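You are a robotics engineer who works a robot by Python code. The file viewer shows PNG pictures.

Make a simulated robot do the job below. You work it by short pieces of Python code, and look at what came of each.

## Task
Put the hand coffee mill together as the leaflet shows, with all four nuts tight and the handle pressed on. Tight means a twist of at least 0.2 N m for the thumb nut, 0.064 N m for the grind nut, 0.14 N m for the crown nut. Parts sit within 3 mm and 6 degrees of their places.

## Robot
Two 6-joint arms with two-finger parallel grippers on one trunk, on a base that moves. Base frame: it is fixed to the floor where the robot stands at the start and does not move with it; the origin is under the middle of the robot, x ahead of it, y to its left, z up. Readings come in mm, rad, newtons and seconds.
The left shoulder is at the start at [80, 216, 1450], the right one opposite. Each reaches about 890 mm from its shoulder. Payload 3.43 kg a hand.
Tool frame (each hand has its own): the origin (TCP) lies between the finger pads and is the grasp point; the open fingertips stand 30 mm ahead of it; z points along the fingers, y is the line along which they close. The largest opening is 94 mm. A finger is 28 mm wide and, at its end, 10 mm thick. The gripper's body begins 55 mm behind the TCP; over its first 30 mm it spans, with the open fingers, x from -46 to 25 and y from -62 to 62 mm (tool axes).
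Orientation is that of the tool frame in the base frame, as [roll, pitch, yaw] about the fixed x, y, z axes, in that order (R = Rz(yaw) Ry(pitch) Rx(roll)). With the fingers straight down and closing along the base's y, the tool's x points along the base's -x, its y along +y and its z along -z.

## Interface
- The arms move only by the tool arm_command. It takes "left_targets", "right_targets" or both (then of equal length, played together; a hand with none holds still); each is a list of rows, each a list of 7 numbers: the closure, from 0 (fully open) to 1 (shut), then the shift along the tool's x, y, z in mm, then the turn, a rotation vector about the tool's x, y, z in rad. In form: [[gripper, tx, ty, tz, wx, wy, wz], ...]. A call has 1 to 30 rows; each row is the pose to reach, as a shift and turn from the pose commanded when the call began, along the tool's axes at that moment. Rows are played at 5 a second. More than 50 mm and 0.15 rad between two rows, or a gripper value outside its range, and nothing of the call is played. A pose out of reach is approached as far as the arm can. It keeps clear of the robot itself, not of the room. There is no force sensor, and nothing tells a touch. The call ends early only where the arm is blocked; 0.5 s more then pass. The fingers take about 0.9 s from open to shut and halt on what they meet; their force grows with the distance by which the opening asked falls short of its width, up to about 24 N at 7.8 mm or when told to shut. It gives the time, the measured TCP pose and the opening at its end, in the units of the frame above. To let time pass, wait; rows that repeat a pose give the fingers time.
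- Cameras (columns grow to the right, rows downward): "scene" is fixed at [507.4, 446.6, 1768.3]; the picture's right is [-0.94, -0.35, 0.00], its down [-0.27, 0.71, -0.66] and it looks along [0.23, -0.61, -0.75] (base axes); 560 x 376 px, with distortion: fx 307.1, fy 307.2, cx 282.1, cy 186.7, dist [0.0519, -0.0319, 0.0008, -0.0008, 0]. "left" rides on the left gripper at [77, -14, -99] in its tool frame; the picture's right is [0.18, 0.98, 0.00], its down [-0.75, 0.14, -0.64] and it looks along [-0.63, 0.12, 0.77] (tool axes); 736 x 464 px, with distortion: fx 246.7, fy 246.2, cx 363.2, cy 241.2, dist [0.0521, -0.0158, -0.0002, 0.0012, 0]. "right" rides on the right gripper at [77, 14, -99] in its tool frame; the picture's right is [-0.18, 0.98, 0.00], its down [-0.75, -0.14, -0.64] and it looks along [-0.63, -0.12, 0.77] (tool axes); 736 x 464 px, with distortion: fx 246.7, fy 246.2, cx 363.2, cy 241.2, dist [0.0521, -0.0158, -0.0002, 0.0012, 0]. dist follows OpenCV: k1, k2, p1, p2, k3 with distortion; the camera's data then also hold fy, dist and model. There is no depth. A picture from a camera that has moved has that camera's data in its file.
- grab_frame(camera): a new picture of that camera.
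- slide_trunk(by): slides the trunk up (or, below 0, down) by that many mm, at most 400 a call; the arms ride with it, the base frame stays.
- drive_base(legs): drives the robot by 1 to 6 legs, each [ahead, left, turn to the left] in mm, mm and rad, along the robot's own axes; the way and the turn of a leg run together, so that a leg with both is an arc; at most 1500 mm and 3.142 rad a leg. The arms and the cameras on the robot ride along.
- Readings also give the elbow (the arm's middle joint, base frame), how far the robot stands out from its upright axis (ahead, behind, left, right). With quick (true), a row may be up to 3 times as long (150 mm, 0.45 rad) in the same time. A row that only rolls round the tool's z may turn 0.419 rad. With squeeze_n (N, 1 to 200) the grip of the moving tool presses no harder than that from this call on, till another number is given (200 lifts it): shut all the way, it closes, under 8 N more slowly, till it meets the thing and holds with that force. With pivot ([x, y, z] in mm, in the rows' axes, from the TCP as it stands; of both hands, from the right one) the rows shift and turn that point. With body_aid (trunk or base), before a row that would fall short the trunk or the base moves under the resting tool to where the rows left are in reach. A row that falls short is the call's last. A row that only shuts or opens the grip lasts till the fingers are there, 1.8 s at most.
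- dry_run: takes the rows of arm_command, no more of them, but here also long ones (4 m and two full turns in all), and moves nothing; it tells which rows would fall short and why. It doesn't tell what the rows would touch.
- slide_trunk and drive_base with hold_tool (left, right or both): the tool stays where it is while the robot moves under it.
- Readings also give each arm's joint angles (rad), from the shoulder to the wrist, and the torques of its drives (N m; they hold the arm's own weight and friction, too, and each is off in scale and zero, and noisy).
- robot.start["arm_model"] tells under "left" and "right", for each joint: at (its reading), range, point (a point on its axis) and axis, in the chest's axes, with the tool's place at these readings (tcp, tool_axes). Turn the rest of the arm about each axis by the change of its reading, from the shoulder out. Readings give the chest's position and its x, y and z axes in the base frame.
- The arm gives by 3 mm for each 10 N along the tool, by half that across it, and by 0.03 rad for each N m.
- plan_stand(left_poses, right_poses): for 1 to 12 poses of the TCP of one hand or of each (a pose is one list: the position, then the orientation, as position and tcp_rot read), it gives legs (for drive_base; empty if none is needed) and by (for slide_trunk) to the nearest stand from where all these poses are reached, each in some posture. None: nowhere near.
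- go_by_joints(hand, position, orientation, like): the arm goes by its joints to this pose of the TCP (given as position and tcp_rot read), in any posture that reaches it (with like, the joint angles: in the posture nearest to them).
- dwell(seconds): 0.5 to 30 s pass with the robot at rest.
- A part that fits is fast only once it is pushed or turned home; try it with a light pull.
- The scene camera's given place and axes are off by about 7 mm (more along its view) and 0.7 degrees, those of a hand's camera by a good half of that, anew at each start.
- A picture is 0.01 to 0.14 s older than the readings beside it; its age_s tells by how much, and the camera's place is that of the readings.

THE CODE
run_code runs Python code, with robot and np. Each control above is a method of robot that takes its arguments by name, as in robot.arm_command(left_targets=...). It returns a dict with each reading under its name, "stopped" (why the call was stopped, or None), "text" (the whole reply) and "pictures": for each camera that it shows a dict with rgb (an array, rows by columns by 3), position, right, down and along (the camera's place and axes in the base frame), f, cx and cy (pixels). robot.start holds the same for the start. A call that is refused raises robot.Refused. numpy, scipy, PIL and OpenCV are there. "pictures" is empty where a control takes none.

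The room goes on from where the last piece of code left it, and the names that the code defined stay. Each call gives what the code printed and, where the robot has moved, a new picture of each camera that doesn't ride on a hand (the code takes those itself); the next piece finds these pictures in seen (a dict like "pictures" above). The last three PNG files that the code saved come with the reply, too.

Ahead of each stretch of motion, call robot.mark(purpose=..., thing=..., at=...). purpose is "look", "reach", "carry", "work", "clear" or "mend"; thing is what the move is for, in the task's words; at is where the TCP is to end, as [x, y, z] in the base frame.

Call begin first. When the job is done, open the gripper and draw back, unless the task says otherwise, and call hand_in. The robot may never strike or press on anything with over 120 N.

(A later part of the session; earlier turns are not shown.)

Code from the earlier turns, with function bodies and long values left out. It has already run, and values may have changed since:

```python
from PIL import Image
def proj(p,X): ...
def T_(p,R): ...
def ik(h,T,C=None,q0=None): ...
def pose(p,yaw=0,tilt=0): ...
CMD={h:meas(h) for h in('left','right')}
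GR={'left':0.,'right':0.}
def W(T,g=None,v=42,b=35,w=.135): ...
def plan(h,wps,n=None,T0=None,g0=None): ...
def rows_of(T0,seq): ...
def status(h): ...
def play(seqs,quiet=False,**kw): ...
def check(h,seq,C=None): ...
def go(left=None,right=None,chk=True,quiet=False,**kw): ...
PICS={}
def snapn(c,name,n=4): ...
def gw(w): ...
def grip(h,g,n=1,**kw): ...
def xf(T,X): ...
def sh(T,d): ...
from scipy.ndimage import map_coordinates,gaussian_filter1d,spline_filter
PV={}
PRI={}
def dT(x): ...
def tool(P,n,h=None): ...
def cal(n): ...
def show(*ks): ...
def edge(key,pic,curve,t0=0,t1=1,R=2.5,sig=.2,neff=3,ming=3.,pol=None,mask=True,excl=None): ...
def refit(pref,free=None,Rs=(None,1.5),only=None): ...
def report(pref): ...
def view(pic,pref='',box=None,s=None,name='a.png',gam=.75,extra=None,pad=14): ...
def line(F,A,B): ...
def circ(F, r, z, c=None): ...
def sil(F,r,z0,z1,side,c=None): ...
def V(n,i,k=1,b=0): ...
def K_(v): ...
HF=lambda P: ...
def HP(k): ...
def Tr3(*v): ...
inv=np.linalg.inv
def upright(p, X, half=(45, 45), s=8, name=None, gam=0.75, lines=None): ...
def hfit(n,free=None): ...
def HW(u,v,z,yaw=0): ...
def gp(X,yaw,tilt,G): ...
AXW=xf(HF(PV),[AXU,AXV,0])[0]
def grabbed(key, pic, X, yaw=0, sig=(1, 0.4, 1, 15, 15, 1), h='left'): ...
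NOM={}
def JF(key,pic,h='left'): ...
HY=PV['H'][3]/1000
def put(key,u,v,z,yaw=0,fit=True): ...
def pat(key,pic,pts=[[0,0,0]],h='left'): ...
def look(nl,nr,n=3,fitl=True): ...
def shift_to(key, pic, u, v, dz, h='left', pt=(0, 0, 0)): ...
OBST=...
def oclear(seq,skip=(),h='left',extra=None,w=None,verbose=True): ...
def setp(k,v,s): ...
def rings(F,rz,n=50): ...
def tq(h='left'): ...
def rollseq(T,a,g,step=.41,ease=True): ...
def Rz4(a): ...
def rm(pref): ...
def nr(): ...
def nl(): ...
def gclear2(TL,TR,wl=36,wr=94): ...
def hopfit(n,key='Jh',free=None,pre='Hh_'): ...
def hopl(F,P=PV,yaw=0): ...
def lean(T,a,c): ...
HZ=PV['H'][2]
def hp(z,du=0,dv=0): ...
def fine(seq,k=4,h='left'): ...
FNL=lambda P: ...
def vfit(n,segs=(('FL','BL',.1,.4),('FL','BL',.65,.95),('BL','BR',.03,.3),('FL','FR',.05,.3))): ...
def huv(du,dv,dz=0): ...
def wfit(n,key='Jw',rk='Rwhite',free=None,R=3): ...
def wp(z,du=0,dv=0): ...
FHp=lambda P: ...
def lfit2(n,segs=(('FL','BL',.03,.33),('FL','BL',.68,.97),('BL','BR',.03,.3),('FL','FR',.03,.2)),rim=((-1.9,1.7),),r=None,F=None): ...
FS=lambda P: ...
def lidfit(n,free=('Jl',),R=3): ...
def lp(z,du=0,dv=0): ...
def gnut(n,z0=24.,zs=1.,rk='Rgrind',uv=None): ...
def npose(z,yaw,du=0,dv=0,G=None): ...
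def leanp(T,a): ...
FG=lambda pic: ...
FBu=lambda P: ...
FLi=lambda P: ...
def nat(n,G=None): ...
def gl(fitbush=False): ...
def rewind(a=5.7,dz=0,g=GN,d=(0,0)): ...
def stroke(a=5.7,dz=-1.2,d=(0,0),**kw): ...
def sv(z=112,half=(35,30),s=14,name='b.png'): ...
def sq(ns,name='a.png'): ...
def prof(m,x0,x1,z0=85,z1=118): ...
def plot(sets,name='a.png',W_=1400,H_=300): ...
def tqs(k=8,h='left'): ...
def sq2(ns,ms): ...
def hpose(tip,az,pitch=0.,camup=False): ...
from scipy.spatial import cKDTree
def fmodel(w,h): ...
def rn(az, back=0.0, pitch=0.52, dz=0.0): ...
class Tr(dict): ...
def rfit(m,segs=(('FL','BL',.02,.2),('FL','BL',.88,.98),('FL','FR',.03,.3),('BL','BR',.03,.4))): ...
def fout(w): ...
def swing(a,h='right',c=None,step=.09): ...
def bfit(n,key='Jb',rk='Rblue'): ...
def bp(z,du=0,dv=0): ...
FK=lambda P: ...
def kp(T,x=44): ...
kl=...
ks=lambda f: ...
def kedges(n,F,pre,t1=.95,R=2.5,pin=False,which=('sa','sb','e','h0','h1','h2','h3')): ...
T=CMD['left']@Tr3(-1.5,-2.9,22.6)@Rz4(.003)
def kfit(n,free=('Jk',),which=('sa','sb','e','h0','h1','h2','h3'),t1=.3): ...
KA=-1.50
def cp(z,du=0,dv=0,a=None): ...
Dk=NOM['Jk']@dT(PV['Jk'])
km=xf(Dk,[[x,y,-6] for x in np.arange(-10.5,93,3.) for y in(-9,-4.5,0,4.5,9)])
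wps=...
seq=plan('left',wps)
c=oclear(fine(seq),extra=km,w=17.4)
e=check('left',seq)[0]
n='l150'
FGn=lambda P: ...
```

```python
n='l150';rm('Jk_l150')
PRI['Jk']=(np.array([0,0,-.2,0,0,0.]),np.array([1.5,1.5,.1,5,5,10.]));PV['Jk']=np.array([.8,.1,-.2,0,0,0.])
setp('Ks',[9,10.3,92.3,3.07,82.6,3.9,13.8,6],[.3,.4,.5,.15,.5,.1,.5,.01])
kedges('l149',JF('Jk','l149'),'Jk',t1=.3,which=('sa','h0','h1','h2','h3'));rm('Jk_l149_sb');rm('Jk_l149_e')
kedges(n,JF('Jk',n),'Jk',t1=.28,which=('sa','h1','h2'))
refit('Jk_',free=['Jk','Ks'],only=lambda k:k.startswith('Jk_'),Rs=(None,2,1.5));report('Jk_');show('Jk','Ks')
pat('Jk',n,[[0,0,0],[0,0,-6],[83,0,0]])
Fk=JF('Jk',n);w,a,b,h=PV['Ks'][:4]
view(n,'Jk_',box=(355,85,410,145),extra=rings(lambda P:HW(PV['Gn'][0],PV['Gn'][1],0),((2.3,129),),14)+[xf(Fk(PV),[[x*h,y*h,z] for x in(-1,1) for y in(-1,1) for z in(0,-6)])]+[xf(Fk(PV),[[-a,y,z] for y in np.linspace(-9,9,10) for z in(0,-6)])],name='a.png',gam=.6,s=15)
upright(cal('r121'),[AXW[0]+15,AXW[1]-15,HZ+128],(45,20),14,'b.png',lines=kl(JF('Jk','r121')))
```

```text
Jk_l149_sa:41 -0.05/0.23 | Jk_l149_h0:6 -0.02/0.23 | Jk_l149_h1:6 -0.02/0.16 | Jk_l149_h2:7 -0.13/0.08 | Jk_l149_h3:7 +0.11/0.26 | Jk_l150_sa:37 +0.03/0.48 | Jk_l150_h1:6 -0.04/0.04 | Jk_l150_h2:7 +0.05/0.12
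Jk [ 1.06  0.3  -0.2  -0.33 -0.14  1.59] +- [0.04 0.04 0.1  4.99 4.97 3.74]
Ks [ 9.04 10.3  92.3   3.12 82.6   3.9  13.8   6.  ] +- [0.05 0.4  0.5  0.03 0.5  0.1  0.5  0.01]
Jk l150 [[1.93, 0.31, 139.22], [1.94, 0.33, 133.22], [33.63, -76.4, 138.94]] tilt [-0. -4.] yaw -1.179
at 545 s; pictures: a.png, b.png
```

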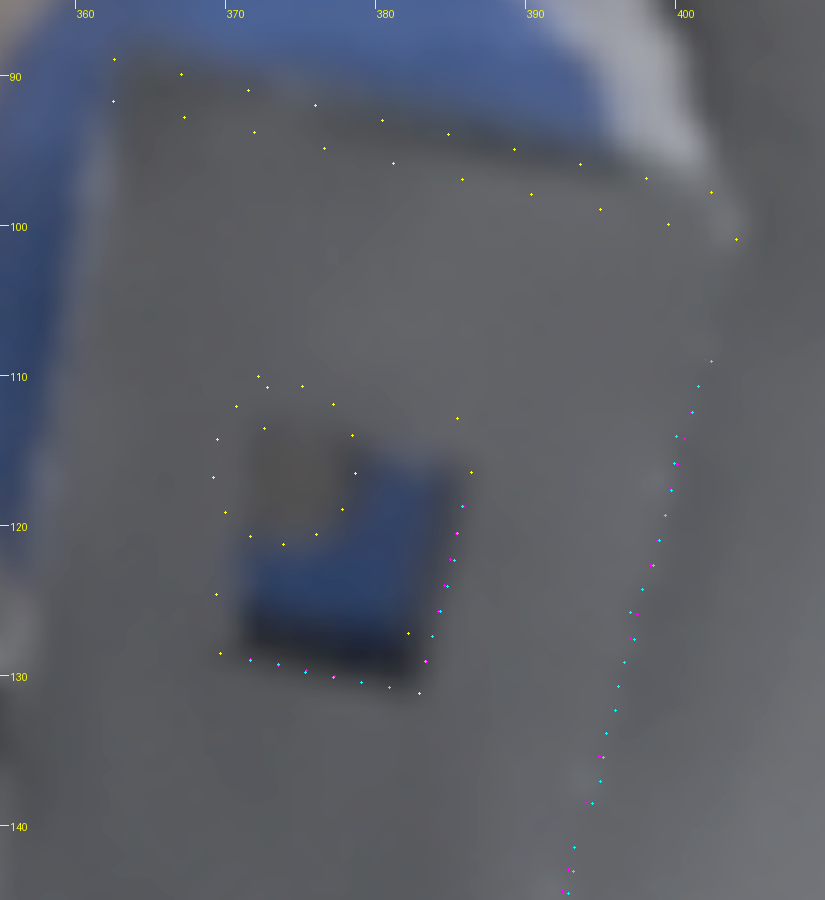

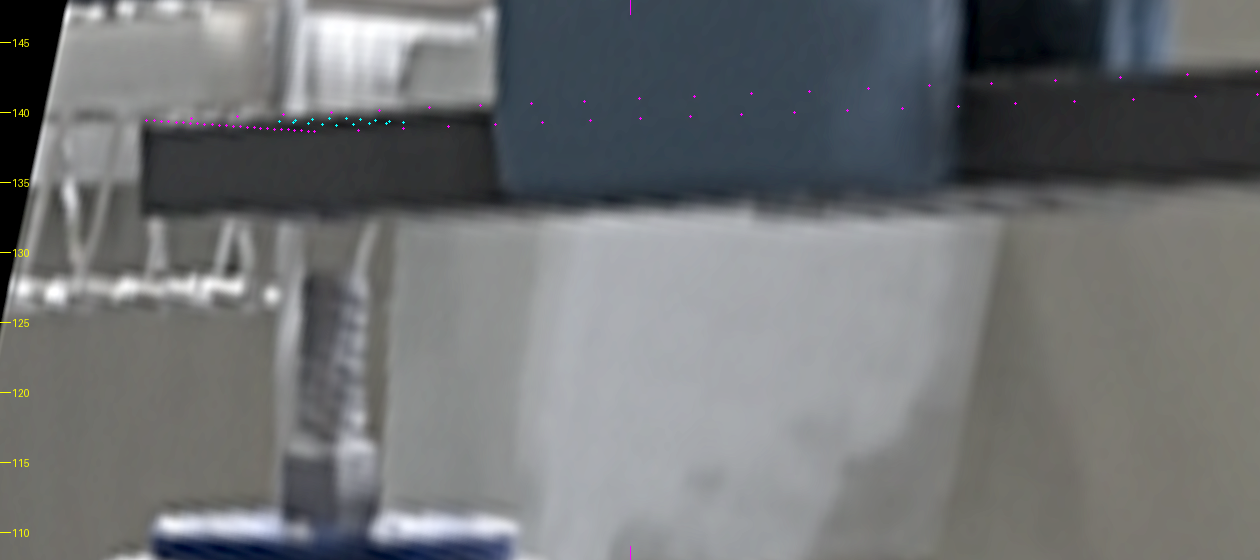

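```python
def klook(z=122):
    n=nl();m=nr();look(n,m,5);print(n,m,tq());hfit(m)
    lfit2(n,segs=(('BL','BR',.03,.2),('FL','FR',.88,.98)),rim=((1.2,2.7),(-2.7,-1.2)),r=V('Qlid',0),F=FLi)
    edge('He_'+n+'_gn',n,circ(FGn,V('Rgrind',0),K_(0)),-1.0,2.2,R=3,mask=False,neff=10);refit('He_'+n+'_gn',free=['d_'+n+'l'],Rs=(None,1.5))
    pat('Jk',n,[[0,0,0],[83,0,0]]);Fk=JF('Jk',n);h=PV['Ks'][3]
    view(n,'He_'+n+'_gn',box=(340,70,420,150),extra=rings(lambda P:HW(PV['Gn'][0],PV['Gn'][1],0),((2.3,129),),14)+[xf(Fk(PV),[[x*h,y*h,0] for x in(-1,1) for y in(-1,1)])],name='a.png',gam=.6,s=10)
    upright(cal(m),[AXW[0]+15,AXW[1]-15,HZ+z],(45,22),14,'b.png');return n,m
go(left=[W(shift_to('Jk','l150',.75,-.3,-2.0),v=1.6)])
n,m=klook()
```

```text
t 545.3 left p=[ 758.  -493.4 1096.1] dp=[-0.11  0.41 -0.37] dr=[-0.62 -0.07 -6.48] w=17.4 q=[-0.4   0.79  0.    1.04  0.   -1.82 -0.77] chest z 1485.4
l151 r122 [ 1.7  19.61  0.    8.94  0.21 -0.06 -0.11]
He_l151_0:29 -0.02/0.28 | He_l151_1:11 +0.01/0.26 | He_l151_rim0:43 +0.06/0.30 | He_l151_rim1:50 -0.00/0.22
d_l151l [-0.74  0.26 -1.07  0.04 -0.25  0.31] +- [0.17 0.13 0.15 0.98 1.43 0.96]
Jk l151 [[0.05, -0.14, 136.98], [31.73, -76.86, 137.03]] tilt [-1.  0.] yaw -1.179
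at 545 s; pictures: scene, a.png, b.png
```

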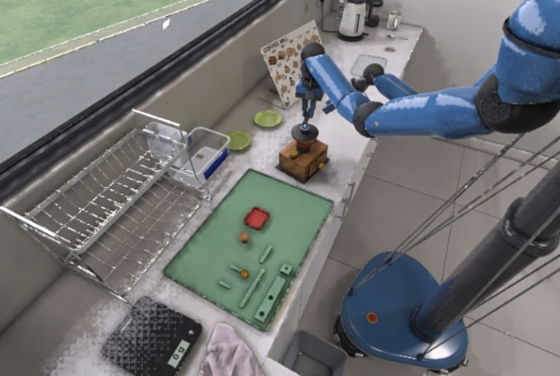

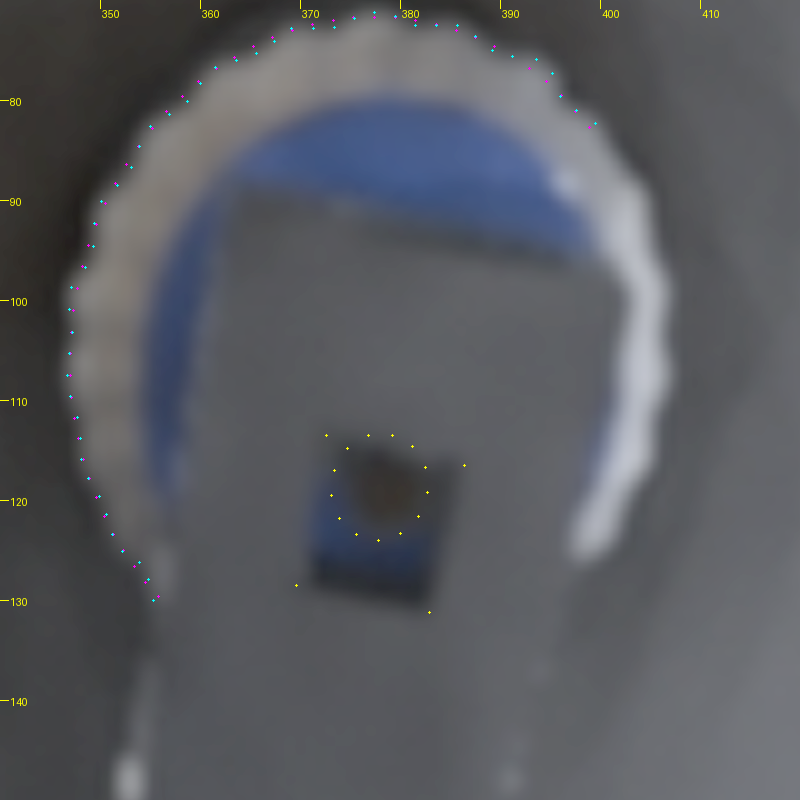

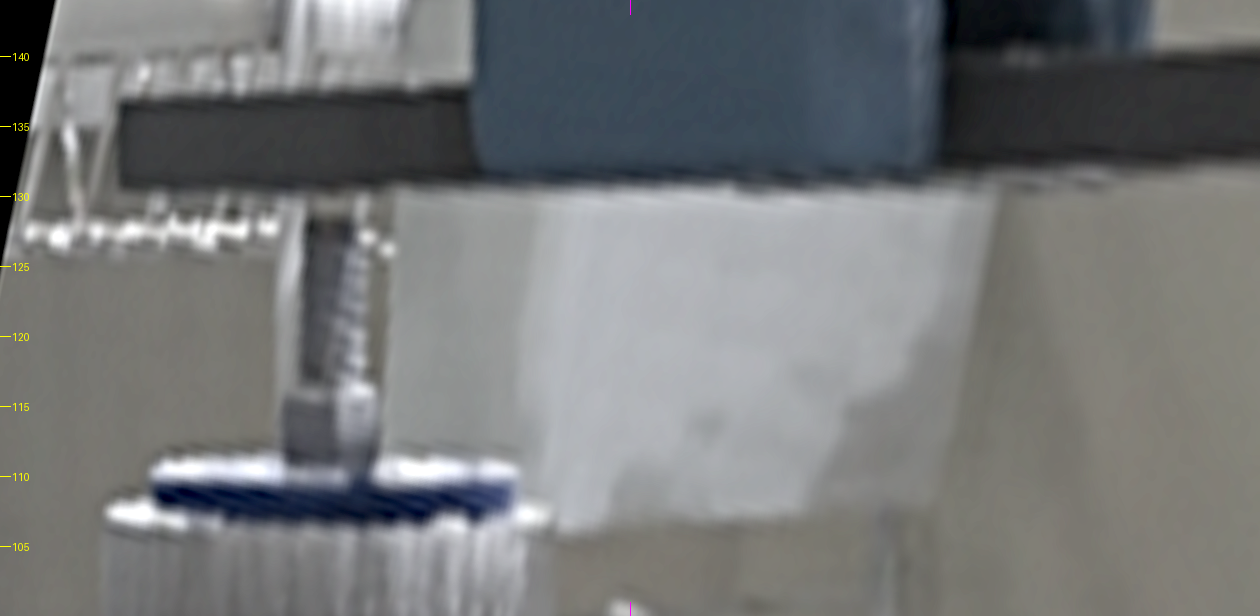

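```python
T1=sh(CMD['left'],huv(.5,-.15,-1))
go(left=[W(T1,b=0,v=1.2),W(sh(T1,(0,0,-4)),b=0,v=2.2),W(sh(T1,(0,0,-11.3)),v=4)])
n,m=klook()
```

```text
t 546.9 left p=[ 756.5 -495.3 1083.7] dp=[-2.03 -1.19 -0.47] dr=[-0.62 -0.07 -6.48] w=17.4 q=[-0.4   0.79  0.    1.    0.   -1.79 -0.77] chest z 1485.4
l152 r123 [ 1.78 20.42 -0.36  8.38  0.11  0.14 -0.1 ]
He_l152_0:30 -0.02/0.29 | He_l152_1:12 +0.02/0.08 | He_l152_rim0:38 +0.07/0.21 | He_l152_rim1:50 -0.00/0.20
d_l152l [-0.09  1.1  -1.31 -0.32  0.23  0.63] +- [0.16 0.12 0.13 0.97 1.44 0.92]
Jk l152 [[0.72, -0.99, 124.22], [32.32, -77.75, 124.35]] tilt [3. 3.] yaw -1.18
at 547 s; pictures: scene, a.png, b.png
```

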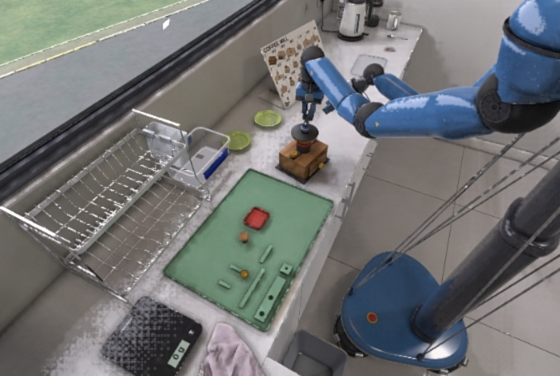

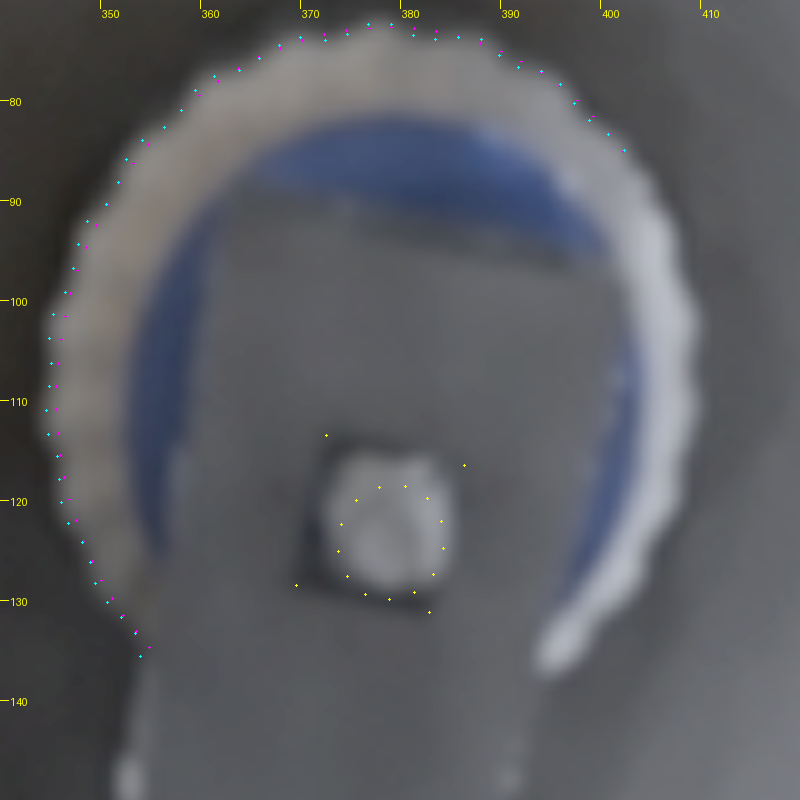

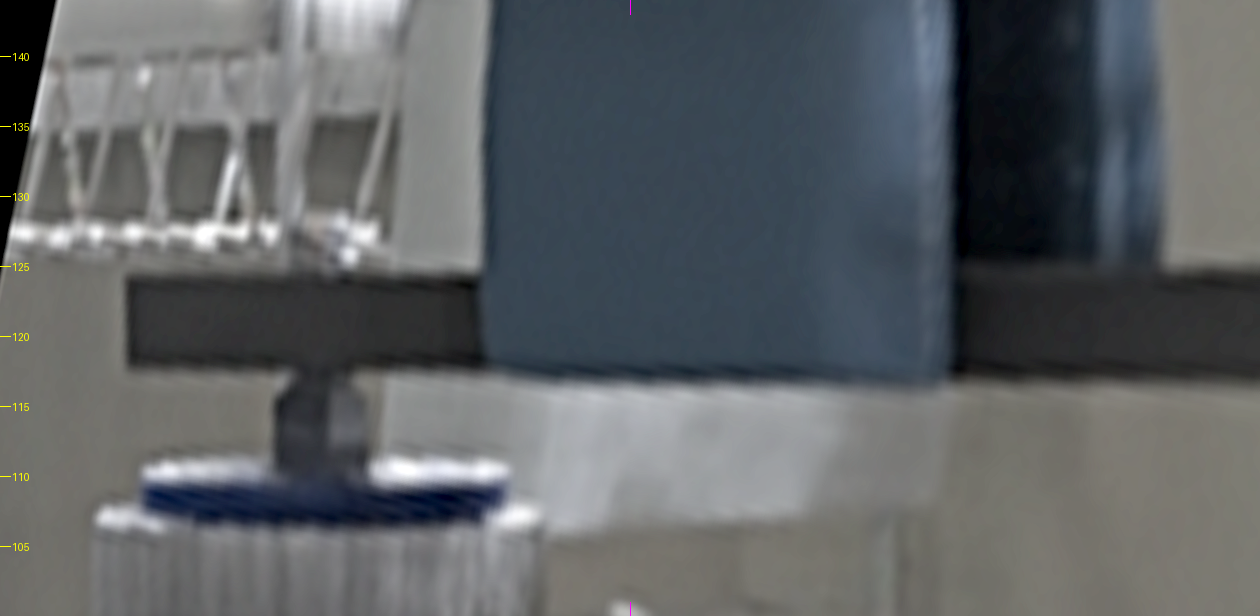

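```python
T1=sh(CMD['left'],huv(.05,.55,-.8))
go(left=[W(T1,b=0,v=1.),W(sh(T1,(0,0,-7.8)),v=2.)])
n,m=klook(118)
```

```text
t 548.3 left p=[ 757.2 -491.9 1076. ] dp=[-1.56  1.7   0.43] dr=[ 1.37  0.07 -6.48] w=17.4 q=[-0.4   0.78  0.    0.99  0.   -1.77 -0.77] chest z 1485.4
l153 r124 [ 1.36 19.69  0.05  7.91  0.13  0.2  -0.1 ]
He_l153_0:28 +0.01/0.16 | He_l153_1:12 +0.01/0.13 | He_l153_rim0:38 +0.06/0.28 | He_l153_rim1:50 -0.01/0.18
d_l153l [-1.71  0.85 -1.17 -0.19 -0.63  0.79] +- [0.15 0.11 0.13 0.97 1.45 0.91]
Jk l153 [[0.94, -0.27, 116.75], [32.47, -77.05, 116.72]] tilt [4. 1.] yaw -1.181
at 548 s; pictures: scene, a.png, b.png
```

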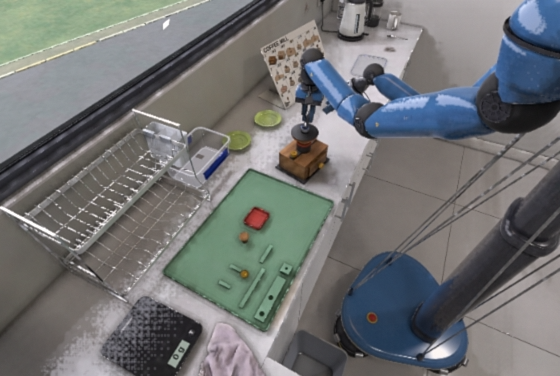

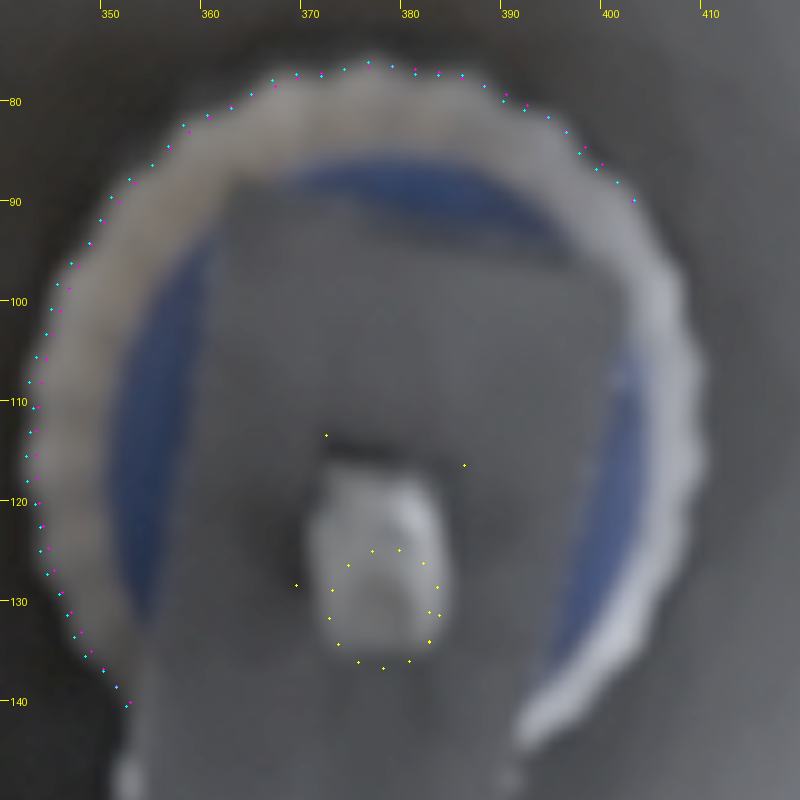

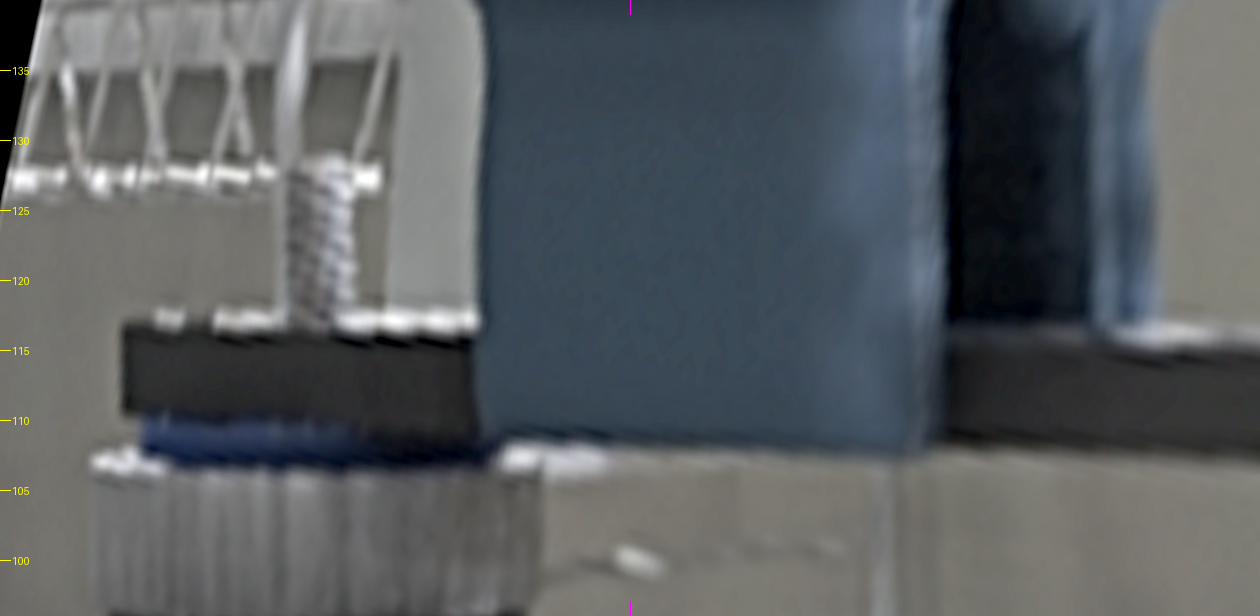

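```python
robot.mark(purpose='work',thing='crank',at=[float(x) for x in cp(116.6,a=HY-np.pi/2)[:3,3]])
Pk=xf(CMD['left']@NOM['Jk']@dT(PV['Jk']),[0,0,0])[0]
play({'left':swing(-.11,'left',Pk,step=.06)})
n,m=klook(118)
def knurl(n):
    # ridge phase of the grind nut's rim, in the housing frame
    C=cal(n);t=np.linspace(0,2*np.pi,720,endpoint=False);rr=np.arange(14.6,17.01,.2)
    X=xf(FGn(PV),np.array([[r*np.cos(a),r*np.sin(a),0] for r in rr for a in t]));uv=np.array(proj(C,X)).reshape(-1,2)
    g=map_coordinates(PICS[n]['rgb'].astype(float).mean(2),[uv[:,1],uv[:,0]],order=3).reshape(len(rr),-1).mean(0)
    g=g-gaussian_filter1d(g,14,mode='wrap');wdw=((t>1.5)&(t<4.3))*np.sin((t-1.5)/2.8*np.pi)
    A_=np.array([(g*wdw*np.exp(-1j*k*t)).sum() for k in range(16,48)]);return A_
A0=knurl('l153');k0=np.argmax(np.abs(A0))+16;print('ridges',k0,np.abs(A0).round(0))
for nn in ('l150','l151','l152','l153',n): print(nn,'turn of nut',round(-np.angle(knurl(nn)[k0-16]/A0[k0-16])/k0,3),'period',round(2*np.pi/k0,3))
```

```text
t 549.4 left p=[ 753.1 -494.  1075.4] dp=[-1.07 -0.29 -0.17] dr=[ 2.3  -2.29  2.53] w=17.4 q=[-0.4   0.77  0.    1.01  0.   -1.78 -0.87] chest z 1485.4
l154 r125 [ 1.39 18.35 -0.01  8.74  0.22  0.18 -0.15]
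He_l154_0:33 -0.02/0.34 | He_l154_1:11 +0.00/0.08 | He_l154_rim0:38 +0.08/0.34 | He_l154_rim1:50 -0.00/0.18
d_l154l [-0.69  0.67 -1.63  0.33  0.02  0.43] +- [0.15 0.11 0.13 0.93 1.46 0.92]
Jk l154 [[0.73, -0.72, 116.51], [24.36, -80.28, 116.37]] tilt [ 3. -1.] yaw -1.282
ridges 25 [ 86.  86.  88.  22.  75. 101. 122. 357. 560. 573. 391. 141.  42. 119. 123.  90.  41.   6.  37.  47.  34.  16.  22.  38.  49.  49.  38.  24.  14.  13.  20.
  27.]
l150 turn of nut -0.004 period 0.251
l151 turn of nut -0.002 period 0.251
l152 turn of nut 0.004 period 0.251
l153 turn of nut -0.0 period 0.251
l154 turn of nut -0.008 period 0.251
at 549 s; pictures: scene, a.png, b.png
```

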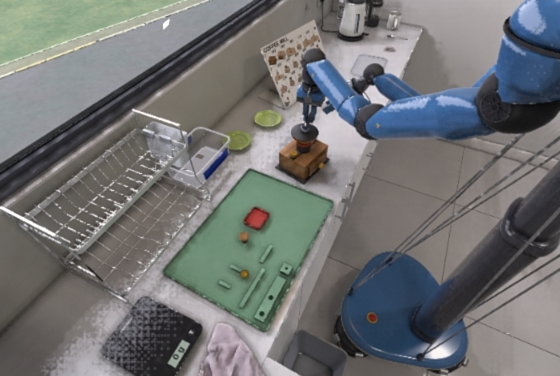

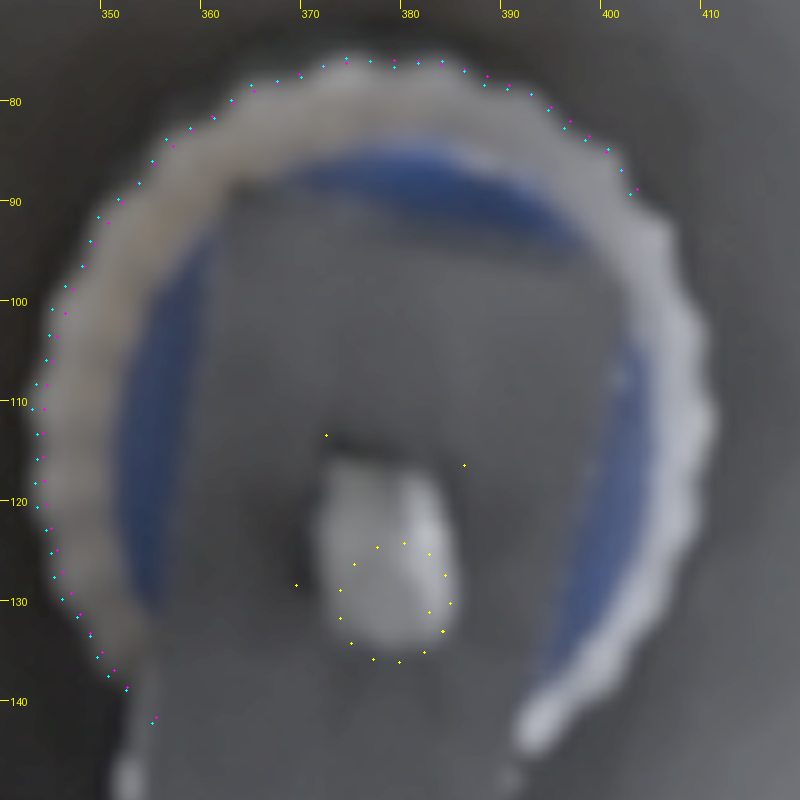

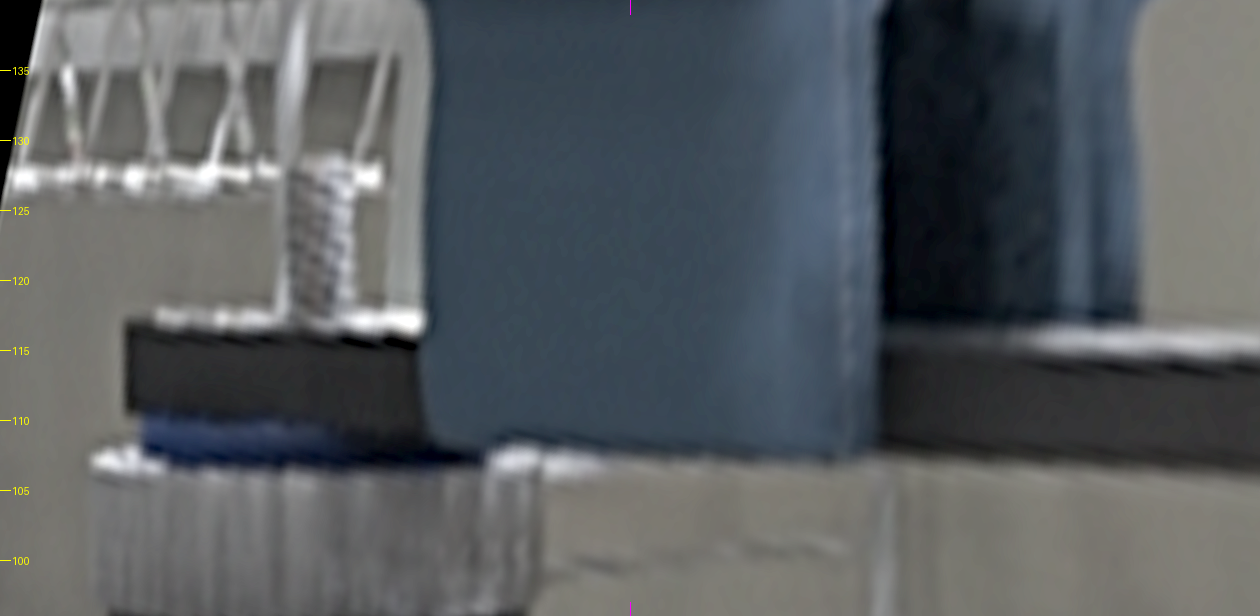

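```python
k0=24
def kturn(nn): return round(float(-np.angle(knurl(nn)[k0-16]/A0[k0-16])/k0),3)
for a in (-.14,-.15):
    play({'left':swing(a,'left',Pk,step=.07)})
    n,m=klook(118);print('turn of nut (mod 0.262)',kturn(n))
```

```text
t 550.5 left p=[ 747.  -493.1 1075.3] dp=[-1.35  0.01 -0.27] dr=[ 1.42 -5.55 -3.46] w=17.4 q=[-0.41  0.75  0.    1.04  0.   -1.79 -1.  ] chest z 1485.4
l155 r126 [ 0.82 17.1  -0.54  7.77  0.38  0.2  -0.18]
He_l155_0:27 -0.06/0.35 | He_l155_1:11 +0.10/0.11 | He_l155_rim0:36 +0.05/0.36 | He_l155_rim1:50 +0.00/0.17
d_l155l [-0.82  0.83 -1.35  0.17 -0.13  0.93] +- [0.15 0.11 0.13 0.94 1.46 1.  ]
Jk l155 [[0.17, -0.86, 116.71], [12.15, -82.99, 116.53]] tilt [-0. -2.] yaw -1.426
turn of nut (mod 0.262) -0.105
t 551.8 left p=[ 741.9 -491.7 1075.5] dp=[-0.38 -0.12 -0.07] dr=[-0.35 -2.21 -1.47] w=17.4 q=[-0.41  0.73  0.    1.08  0.   -1.81 -1.15] chest z 1485.4
l156 r127 [ 1.42 18.65 -0.39  8.6   0.25  0.4  -0.21]
He_l156_0:11 -0.05/0.14 | He_l156_1:11 +0.08/0.10 | He_l156_rim0:39 -0.02/0.32 | He_l156_rim1:50 +0.02/0.13
d_l156l [-0.06  0.76 -0.68  0.86 -0.21  1.34] +- [0.15 0.12 0.12 1.   1.45 1.12]
Jk l156 [[1.06, -0.49, 116.9], [0.64, -83.49, 116.9]] tilt [ 0. -0.] yaw -1.576
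turn of nut (mod 0.262) -0.015
at 552 s; pictures: scene, a.png, b.png
```

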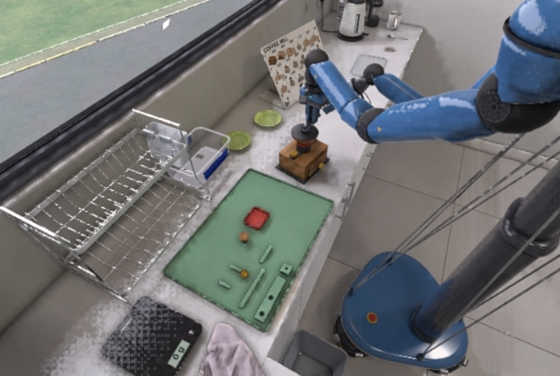

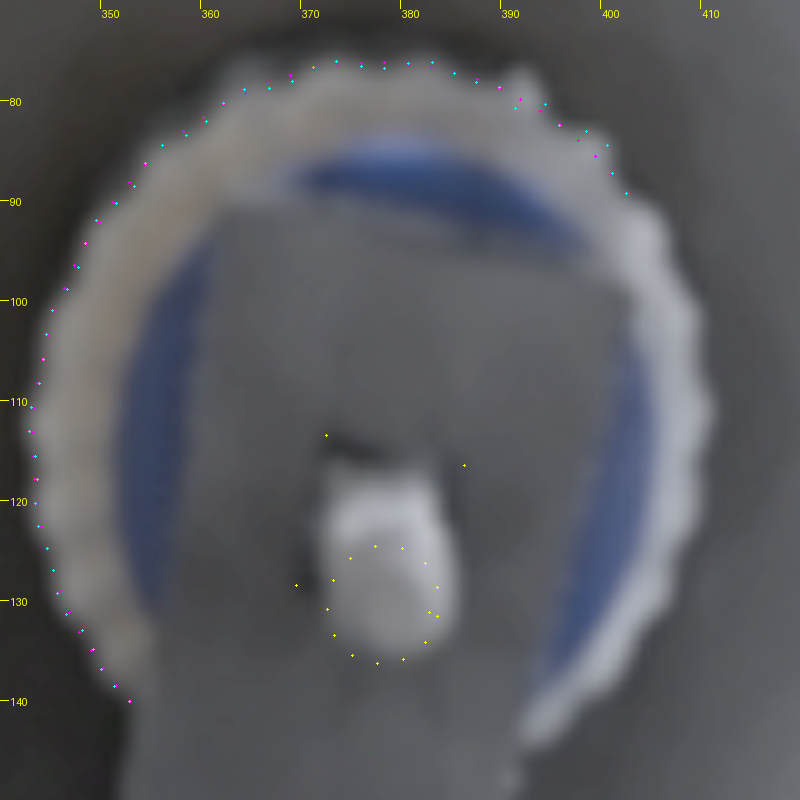

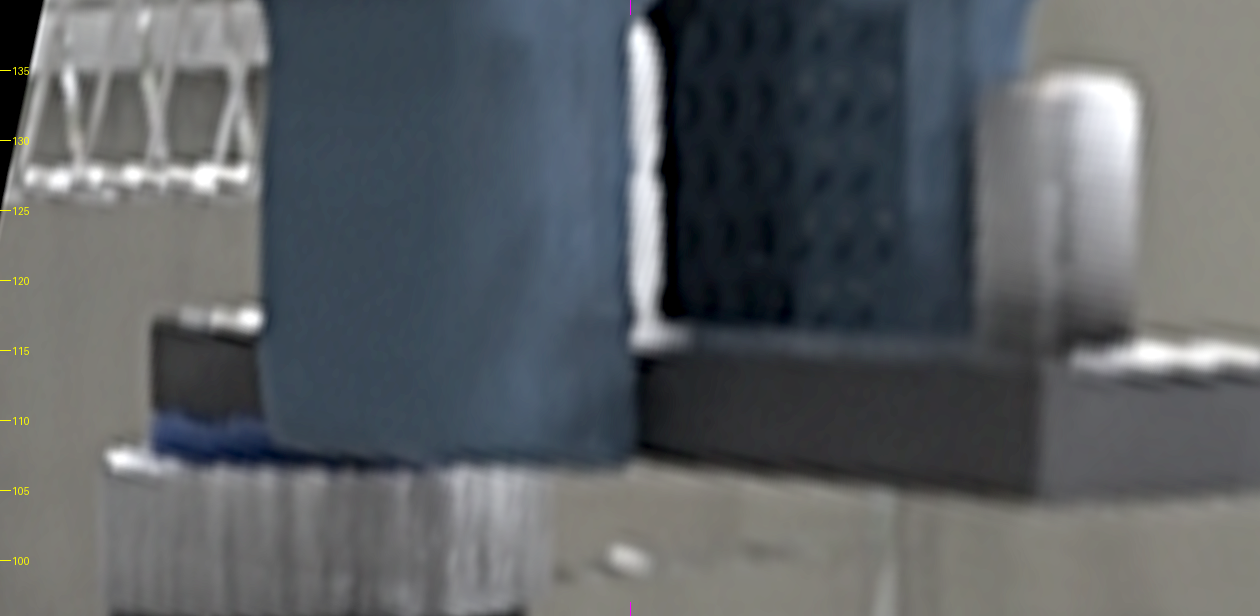

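```python
Fk=JF('Jk','l156')(PV);Xpin=xf(Fk,[82.6,0,0])[0];print(Xpin-[0,0,HZ])
AZP=.62;PTC=.42
def rp(back=0,X=None,az=None):
    X=Xpin if X is None else X;az=AZP if az is None else az
    return hpose(X+[0,0,2.8+14*np.cos(PTC)]+(2+14*np.sin(PTC))*np.array([np.cos(az),np.sin(az),0]),az,PTC)@Tr3(0,0,-back)
ML=xf(tool(PV,'l156')@Tr3(-2,.3,.3),fmodel(17.4,'left'));tree=cKDTree(ML)
for w in (17,7): print(w,tree.query(xf(rp(),fmodel(w,'right')))[0].min())
print(gclear2(CMD['left'],rp(),18,17),ik('right',rp()))
TN=gp(xf(HF(PV),[.8,-.3,139])[0],2.2,0,(-2,.3,14));print(min(gclear2(T,rp(),40,8) for T,g in rollseq(TN,6.2,1)))
wr=[W(sh(rp(75),(0,0,0)),g=gw(22),b=30),W(rp(32),g=gw(18),v=25)]
sr=plan('right',wr);print(check('right',sr)[:2],len(sr),min(gclear2(CMD['left'],T,18,30) for T,g in sr),robot.dry_run(right_targets=rows_of(CMD['right'],sr))['text'][:200])
```

```text
[ 729.14 -529.87  116.9 ]
17 3.3004745948061234
7 7.830250019514217
5.285910522878997 (array([ 0.04,  0.18,  0.  ,  1.59,  0.99, -1.15, -1.12]), np.float64(9.726448966825964e-13))
25.76678807853547
(np.float64(1.1991297459383939e-11), 5) 8 25.294118459023085 every row is in reach
at 552 s; pictures: scene
```

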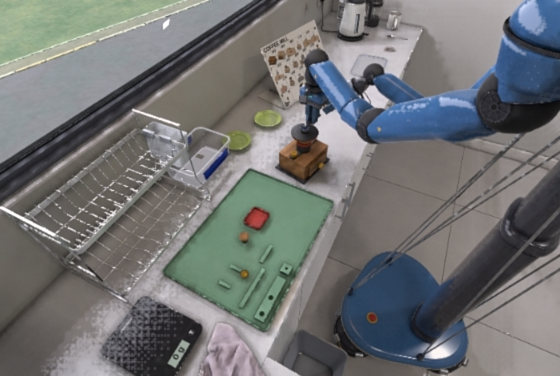

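```python
robot.mark(purpose='reach',thing='crank',at=[float(x) for x in rp()[:3,3]])
go(right=wr)
n=nl();m=nr();look(n,m);print(n,m)
def rfit2(m,segs=(('FR','BR',.05,.95),('BL','BR',.6,.97),('FL','FR',.3,.95))):
    for i,(a,b,t0,t1) in enumerate(segs): edge(f'He_{m}_{i}',m,line(HF,HP(a),HP(b)),t0,t1,R=4)
    for s_ in(-1,1): edge(f'He_{m}_c{s_}',m,sil(FS,V('Cs',0),K_(14),K_(34),s_),0,1,R=4,neff=4)
    edge(f'He_{m}_g',m,circ(FS,K_(30),K_(37.0)),-1.2,1.2,R=3,neff=3)
    edge(f'He_{m}_l',m,circ(FLi,V('Qlid',0),K_(-3.1)),-1.2,1.2,R=2.5,neff=4)
    refit('He_'+m+'_',free=['d_'+m+'r'],Rs=(None,3,2,1.5));report('He_'+m);show('d_'+m+'r')
rfit2(m)
pinl=lambda X:[np.array([X+[4*np.cos(t),4*np.sin(t),z] for t in np.linspace(0,6.28,20) for z in(0,13.8)])]
view(m,'He_',box=(250,0,600,260),extra=pinl(Xpin),name='a.png')
upright(cal(m),Xpin+[0,0,8],(30,25),14,'b.png',lines=pinl(Xpin))
print(xf(inv(tool(PV,m)),Xpin+[0,0,8]),xf(inv(rp()),Xpin+[0,0,8]))
```

```text
t 553.8 right p=[ 687.3 -559.8 1092.3] dp=[-2.03 -1.51 -0.36] dr=[-0.27  0.79  1.13] w=18.6 q=[ 0.1   0.14  0.    1.69  1.   -1.23 -1.1 ] chest z 1485.4
l157 r128
He_r128_1:40 -0.18/0.12 | He_r128_c-1:15 +0.06/0.15 | He_r128_c1:20 -0.16/0.13 | He_r128_g:6 -0.75/0.52 | He_r128_l:50 +0.18/0.31
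d_r128r [ 0.67  0.59  1.39 -0.44 -2.34 -1.8 ] +- [0.18 0.22 0.37 1.35 1.18 0.94]
[[ 8.12 -0.04 59.22]] [[10.07  0.   26.05]]
at 554 s; pictures: scene, a.png, b.png
```

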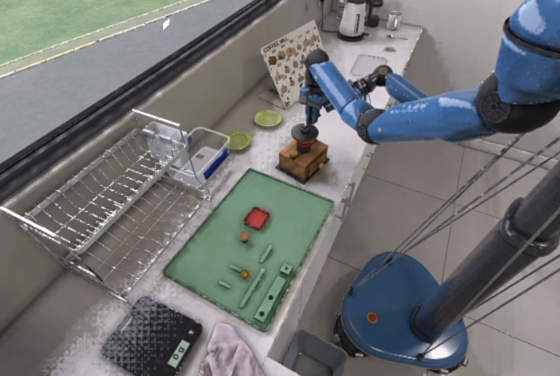

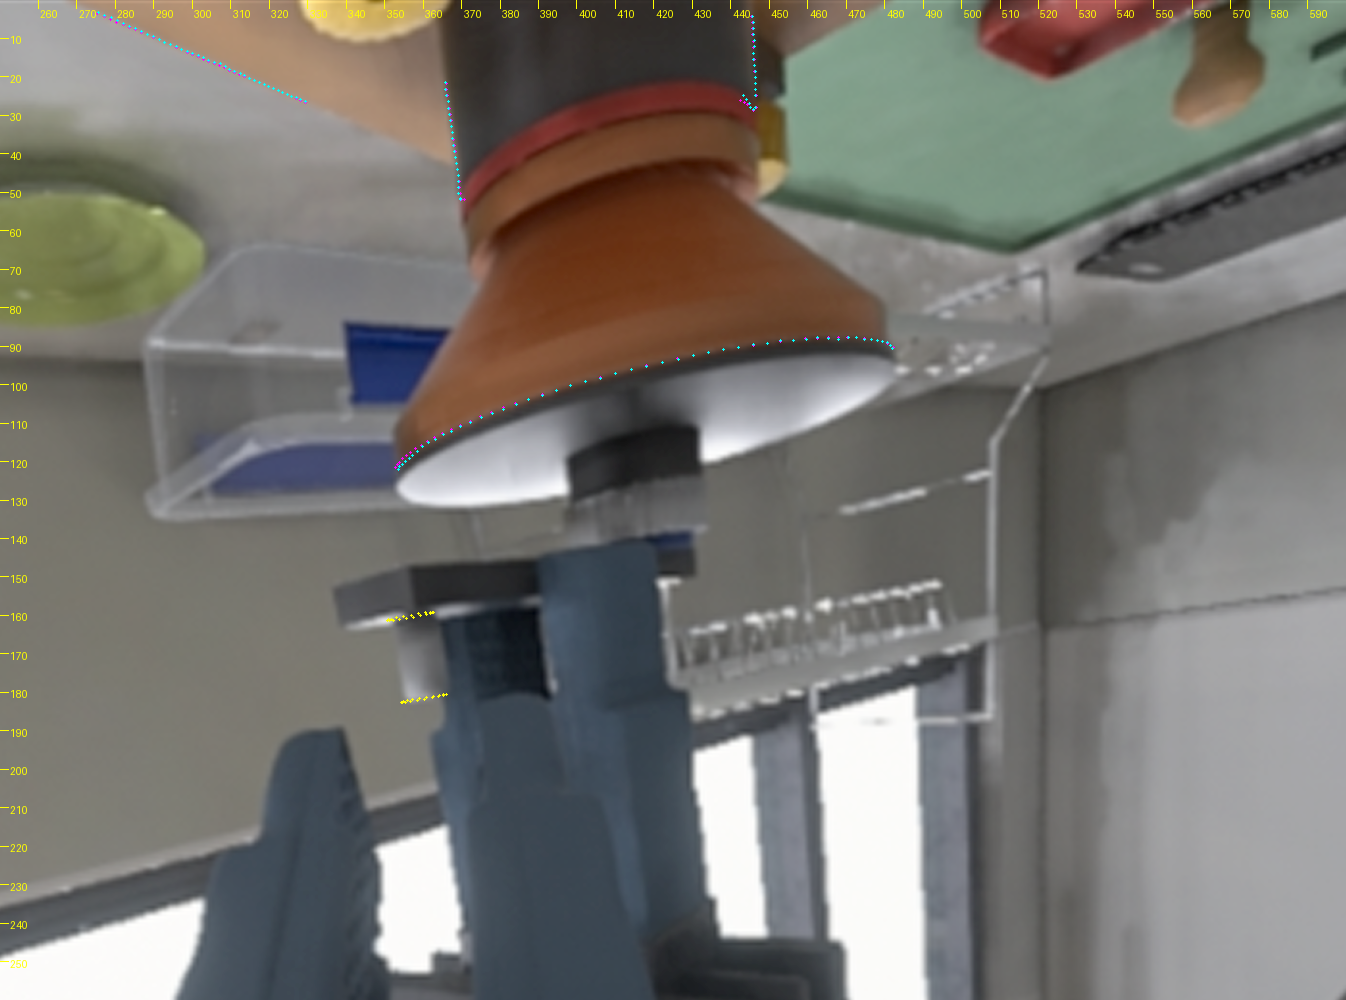

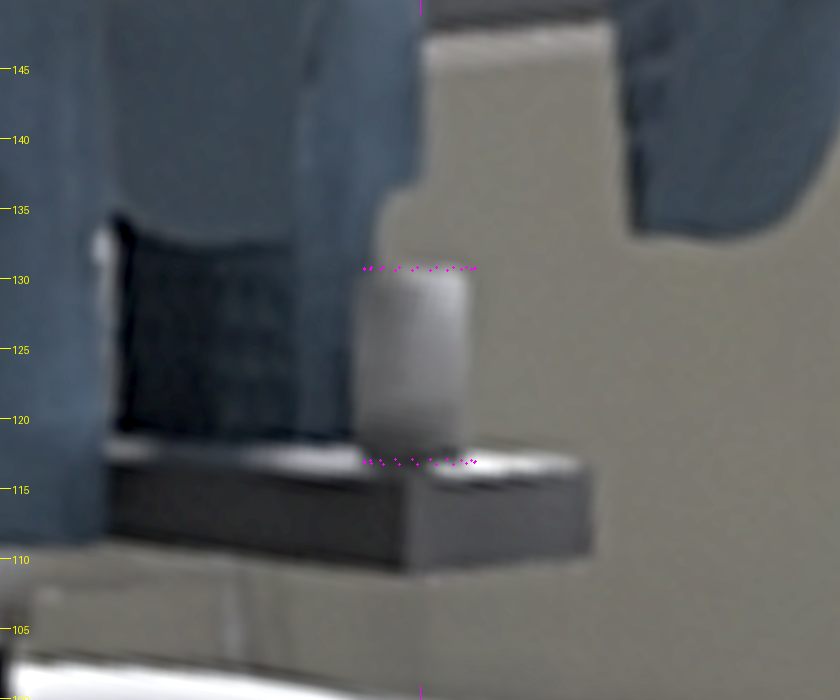

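```python
Xpin=Xpin+.6*np.array([-np.sin(.55),np.cos(.55),0])
go(right=[W(CMD['right']@Tr3(-2.2,.9,32.6),g=gw(16.5),v=10)])
n=nl();m=nr();look(n,m);print(n,m)
rfit2(m)
upright(cal(m),Xpin+[0,0,8],(30,25),14,'b.png',lines=pinl(Xpin))
print(xf(inv(tool(PV,m)),Xpin+[0,0,8]),'lower corner',xf(tool(PV,m),[14,0,30])[0][2]-HZ)
```

```text
t 555.3 right p=[ 712.3 -539.8 1081.3] dp=[-1.47 -0.06 -0.08] dr=[ 1.09 -1.93  3.05] w=16.6 q=[ 0.04  0.18  0.    1.6   0.99 -1.15 -1.11] chest z 1485.4
l158 r129
He_r129_1:32 -0.12/0.09 | He_r129_c-1:9 +0.13/0.25 | He_r129_c1:23 -0.08/0.17 | He_r129_g:8 -1.18/0.62 | He_r129_l:49 +0.14/0.39
d_r129r [ 0.94  0.31  1.36  0.15 -1.63 -1.44] +- [0.14 0.18 0.35 1.39 1.17 0.98]
[[10.45 -0.01 25.62]] lower corner 119.88024927537765
at 555 s; pictures: scene, b.png
```

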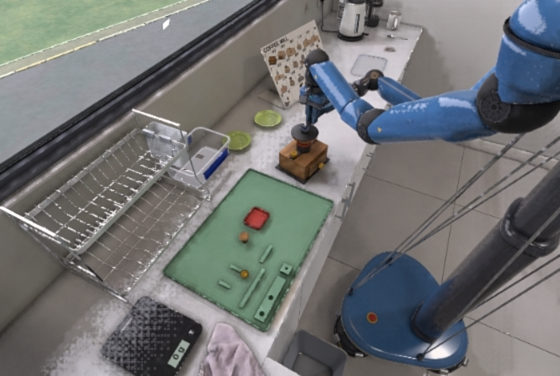

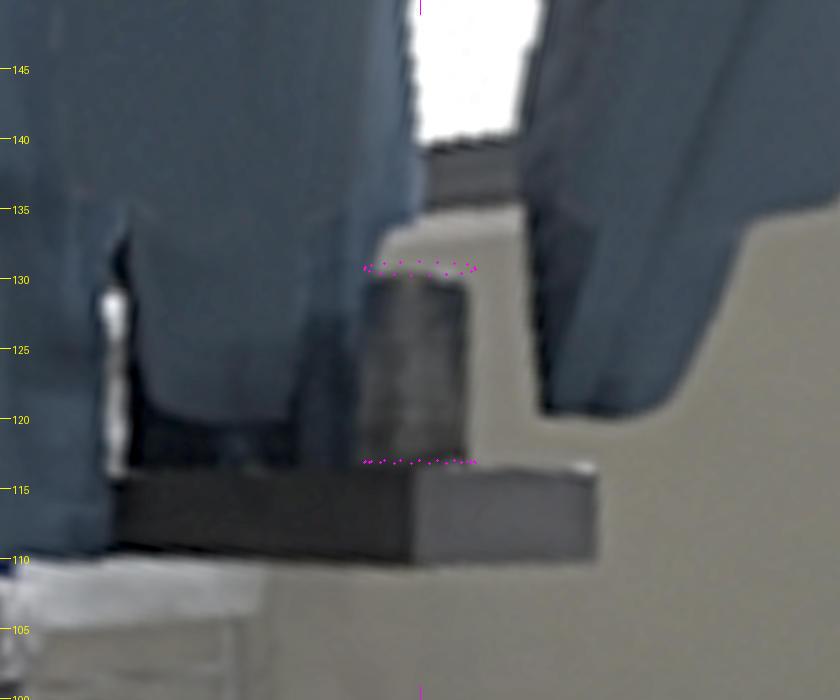

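```python
import inspect,time
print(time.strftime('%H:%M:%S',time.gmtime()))
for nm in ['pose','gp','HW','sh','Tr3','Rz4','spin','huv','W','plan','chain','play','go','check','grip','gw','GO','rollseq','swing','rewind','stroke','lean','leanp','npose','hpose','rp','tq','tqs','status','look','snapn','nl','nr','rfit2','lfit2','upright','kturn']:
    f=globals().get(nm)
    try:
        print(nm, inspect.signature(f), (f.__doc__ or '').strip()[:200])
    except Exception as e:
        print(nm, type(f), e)
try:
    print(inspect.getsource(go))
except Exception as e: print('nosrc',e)
status()
print(CMD,GR)
```

```text
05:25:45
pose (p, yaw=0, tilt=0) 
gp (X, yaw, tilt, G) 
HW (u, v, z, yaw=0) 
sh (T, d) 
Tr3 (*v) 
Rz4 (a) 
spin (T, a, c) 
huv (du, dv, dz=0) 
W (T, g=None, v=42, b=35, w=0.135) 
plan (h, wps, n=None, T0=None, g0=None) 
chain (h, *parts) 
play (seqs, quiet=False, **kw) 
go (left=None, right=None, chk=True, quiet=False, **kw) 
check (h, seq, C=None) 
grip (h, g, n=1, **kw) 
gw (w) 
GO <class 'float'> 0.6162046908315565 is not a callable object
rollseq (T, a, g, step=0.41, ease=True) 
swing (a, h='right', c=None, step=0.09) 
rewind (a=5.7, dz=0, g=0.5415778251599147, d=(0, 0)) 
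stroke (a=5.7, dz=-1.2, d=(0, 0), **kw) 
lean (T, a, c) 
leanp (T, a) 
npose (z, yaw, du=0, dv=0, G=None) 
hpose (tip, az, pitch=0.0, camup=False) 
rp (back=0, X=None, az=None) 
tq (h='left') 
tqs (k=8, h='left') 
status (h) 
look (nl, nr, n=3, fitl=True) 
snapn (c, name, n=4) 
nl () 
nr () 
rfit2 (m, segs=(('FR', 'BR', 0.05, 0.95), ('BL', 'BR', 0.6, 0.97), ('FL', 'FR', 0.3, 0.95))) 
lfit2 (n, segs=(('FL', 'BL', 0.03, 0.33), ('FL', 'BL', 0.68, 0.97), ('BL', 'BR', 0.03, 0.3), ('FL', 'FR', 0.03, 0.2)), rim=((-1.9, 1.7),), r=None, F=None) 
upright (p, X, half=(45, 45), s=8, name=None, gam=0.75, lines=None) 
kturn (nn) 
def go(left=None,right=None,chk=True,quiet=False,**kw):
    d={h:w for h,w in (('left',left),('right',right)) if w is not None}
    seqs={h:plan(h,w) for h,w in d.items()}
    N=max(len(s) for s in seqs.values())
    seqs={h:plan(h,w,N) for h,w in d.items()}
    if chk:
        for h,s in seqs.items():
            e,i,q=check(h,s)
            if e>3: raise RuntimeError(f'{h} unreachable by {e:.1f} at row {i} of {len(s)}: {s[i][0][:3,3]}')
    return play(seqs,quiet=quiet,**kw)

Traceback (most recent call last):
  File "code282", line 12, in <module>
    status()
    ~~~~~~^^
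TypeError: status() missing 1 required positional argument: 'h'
at 555 s; pictures: none, as the robot has not moved
```

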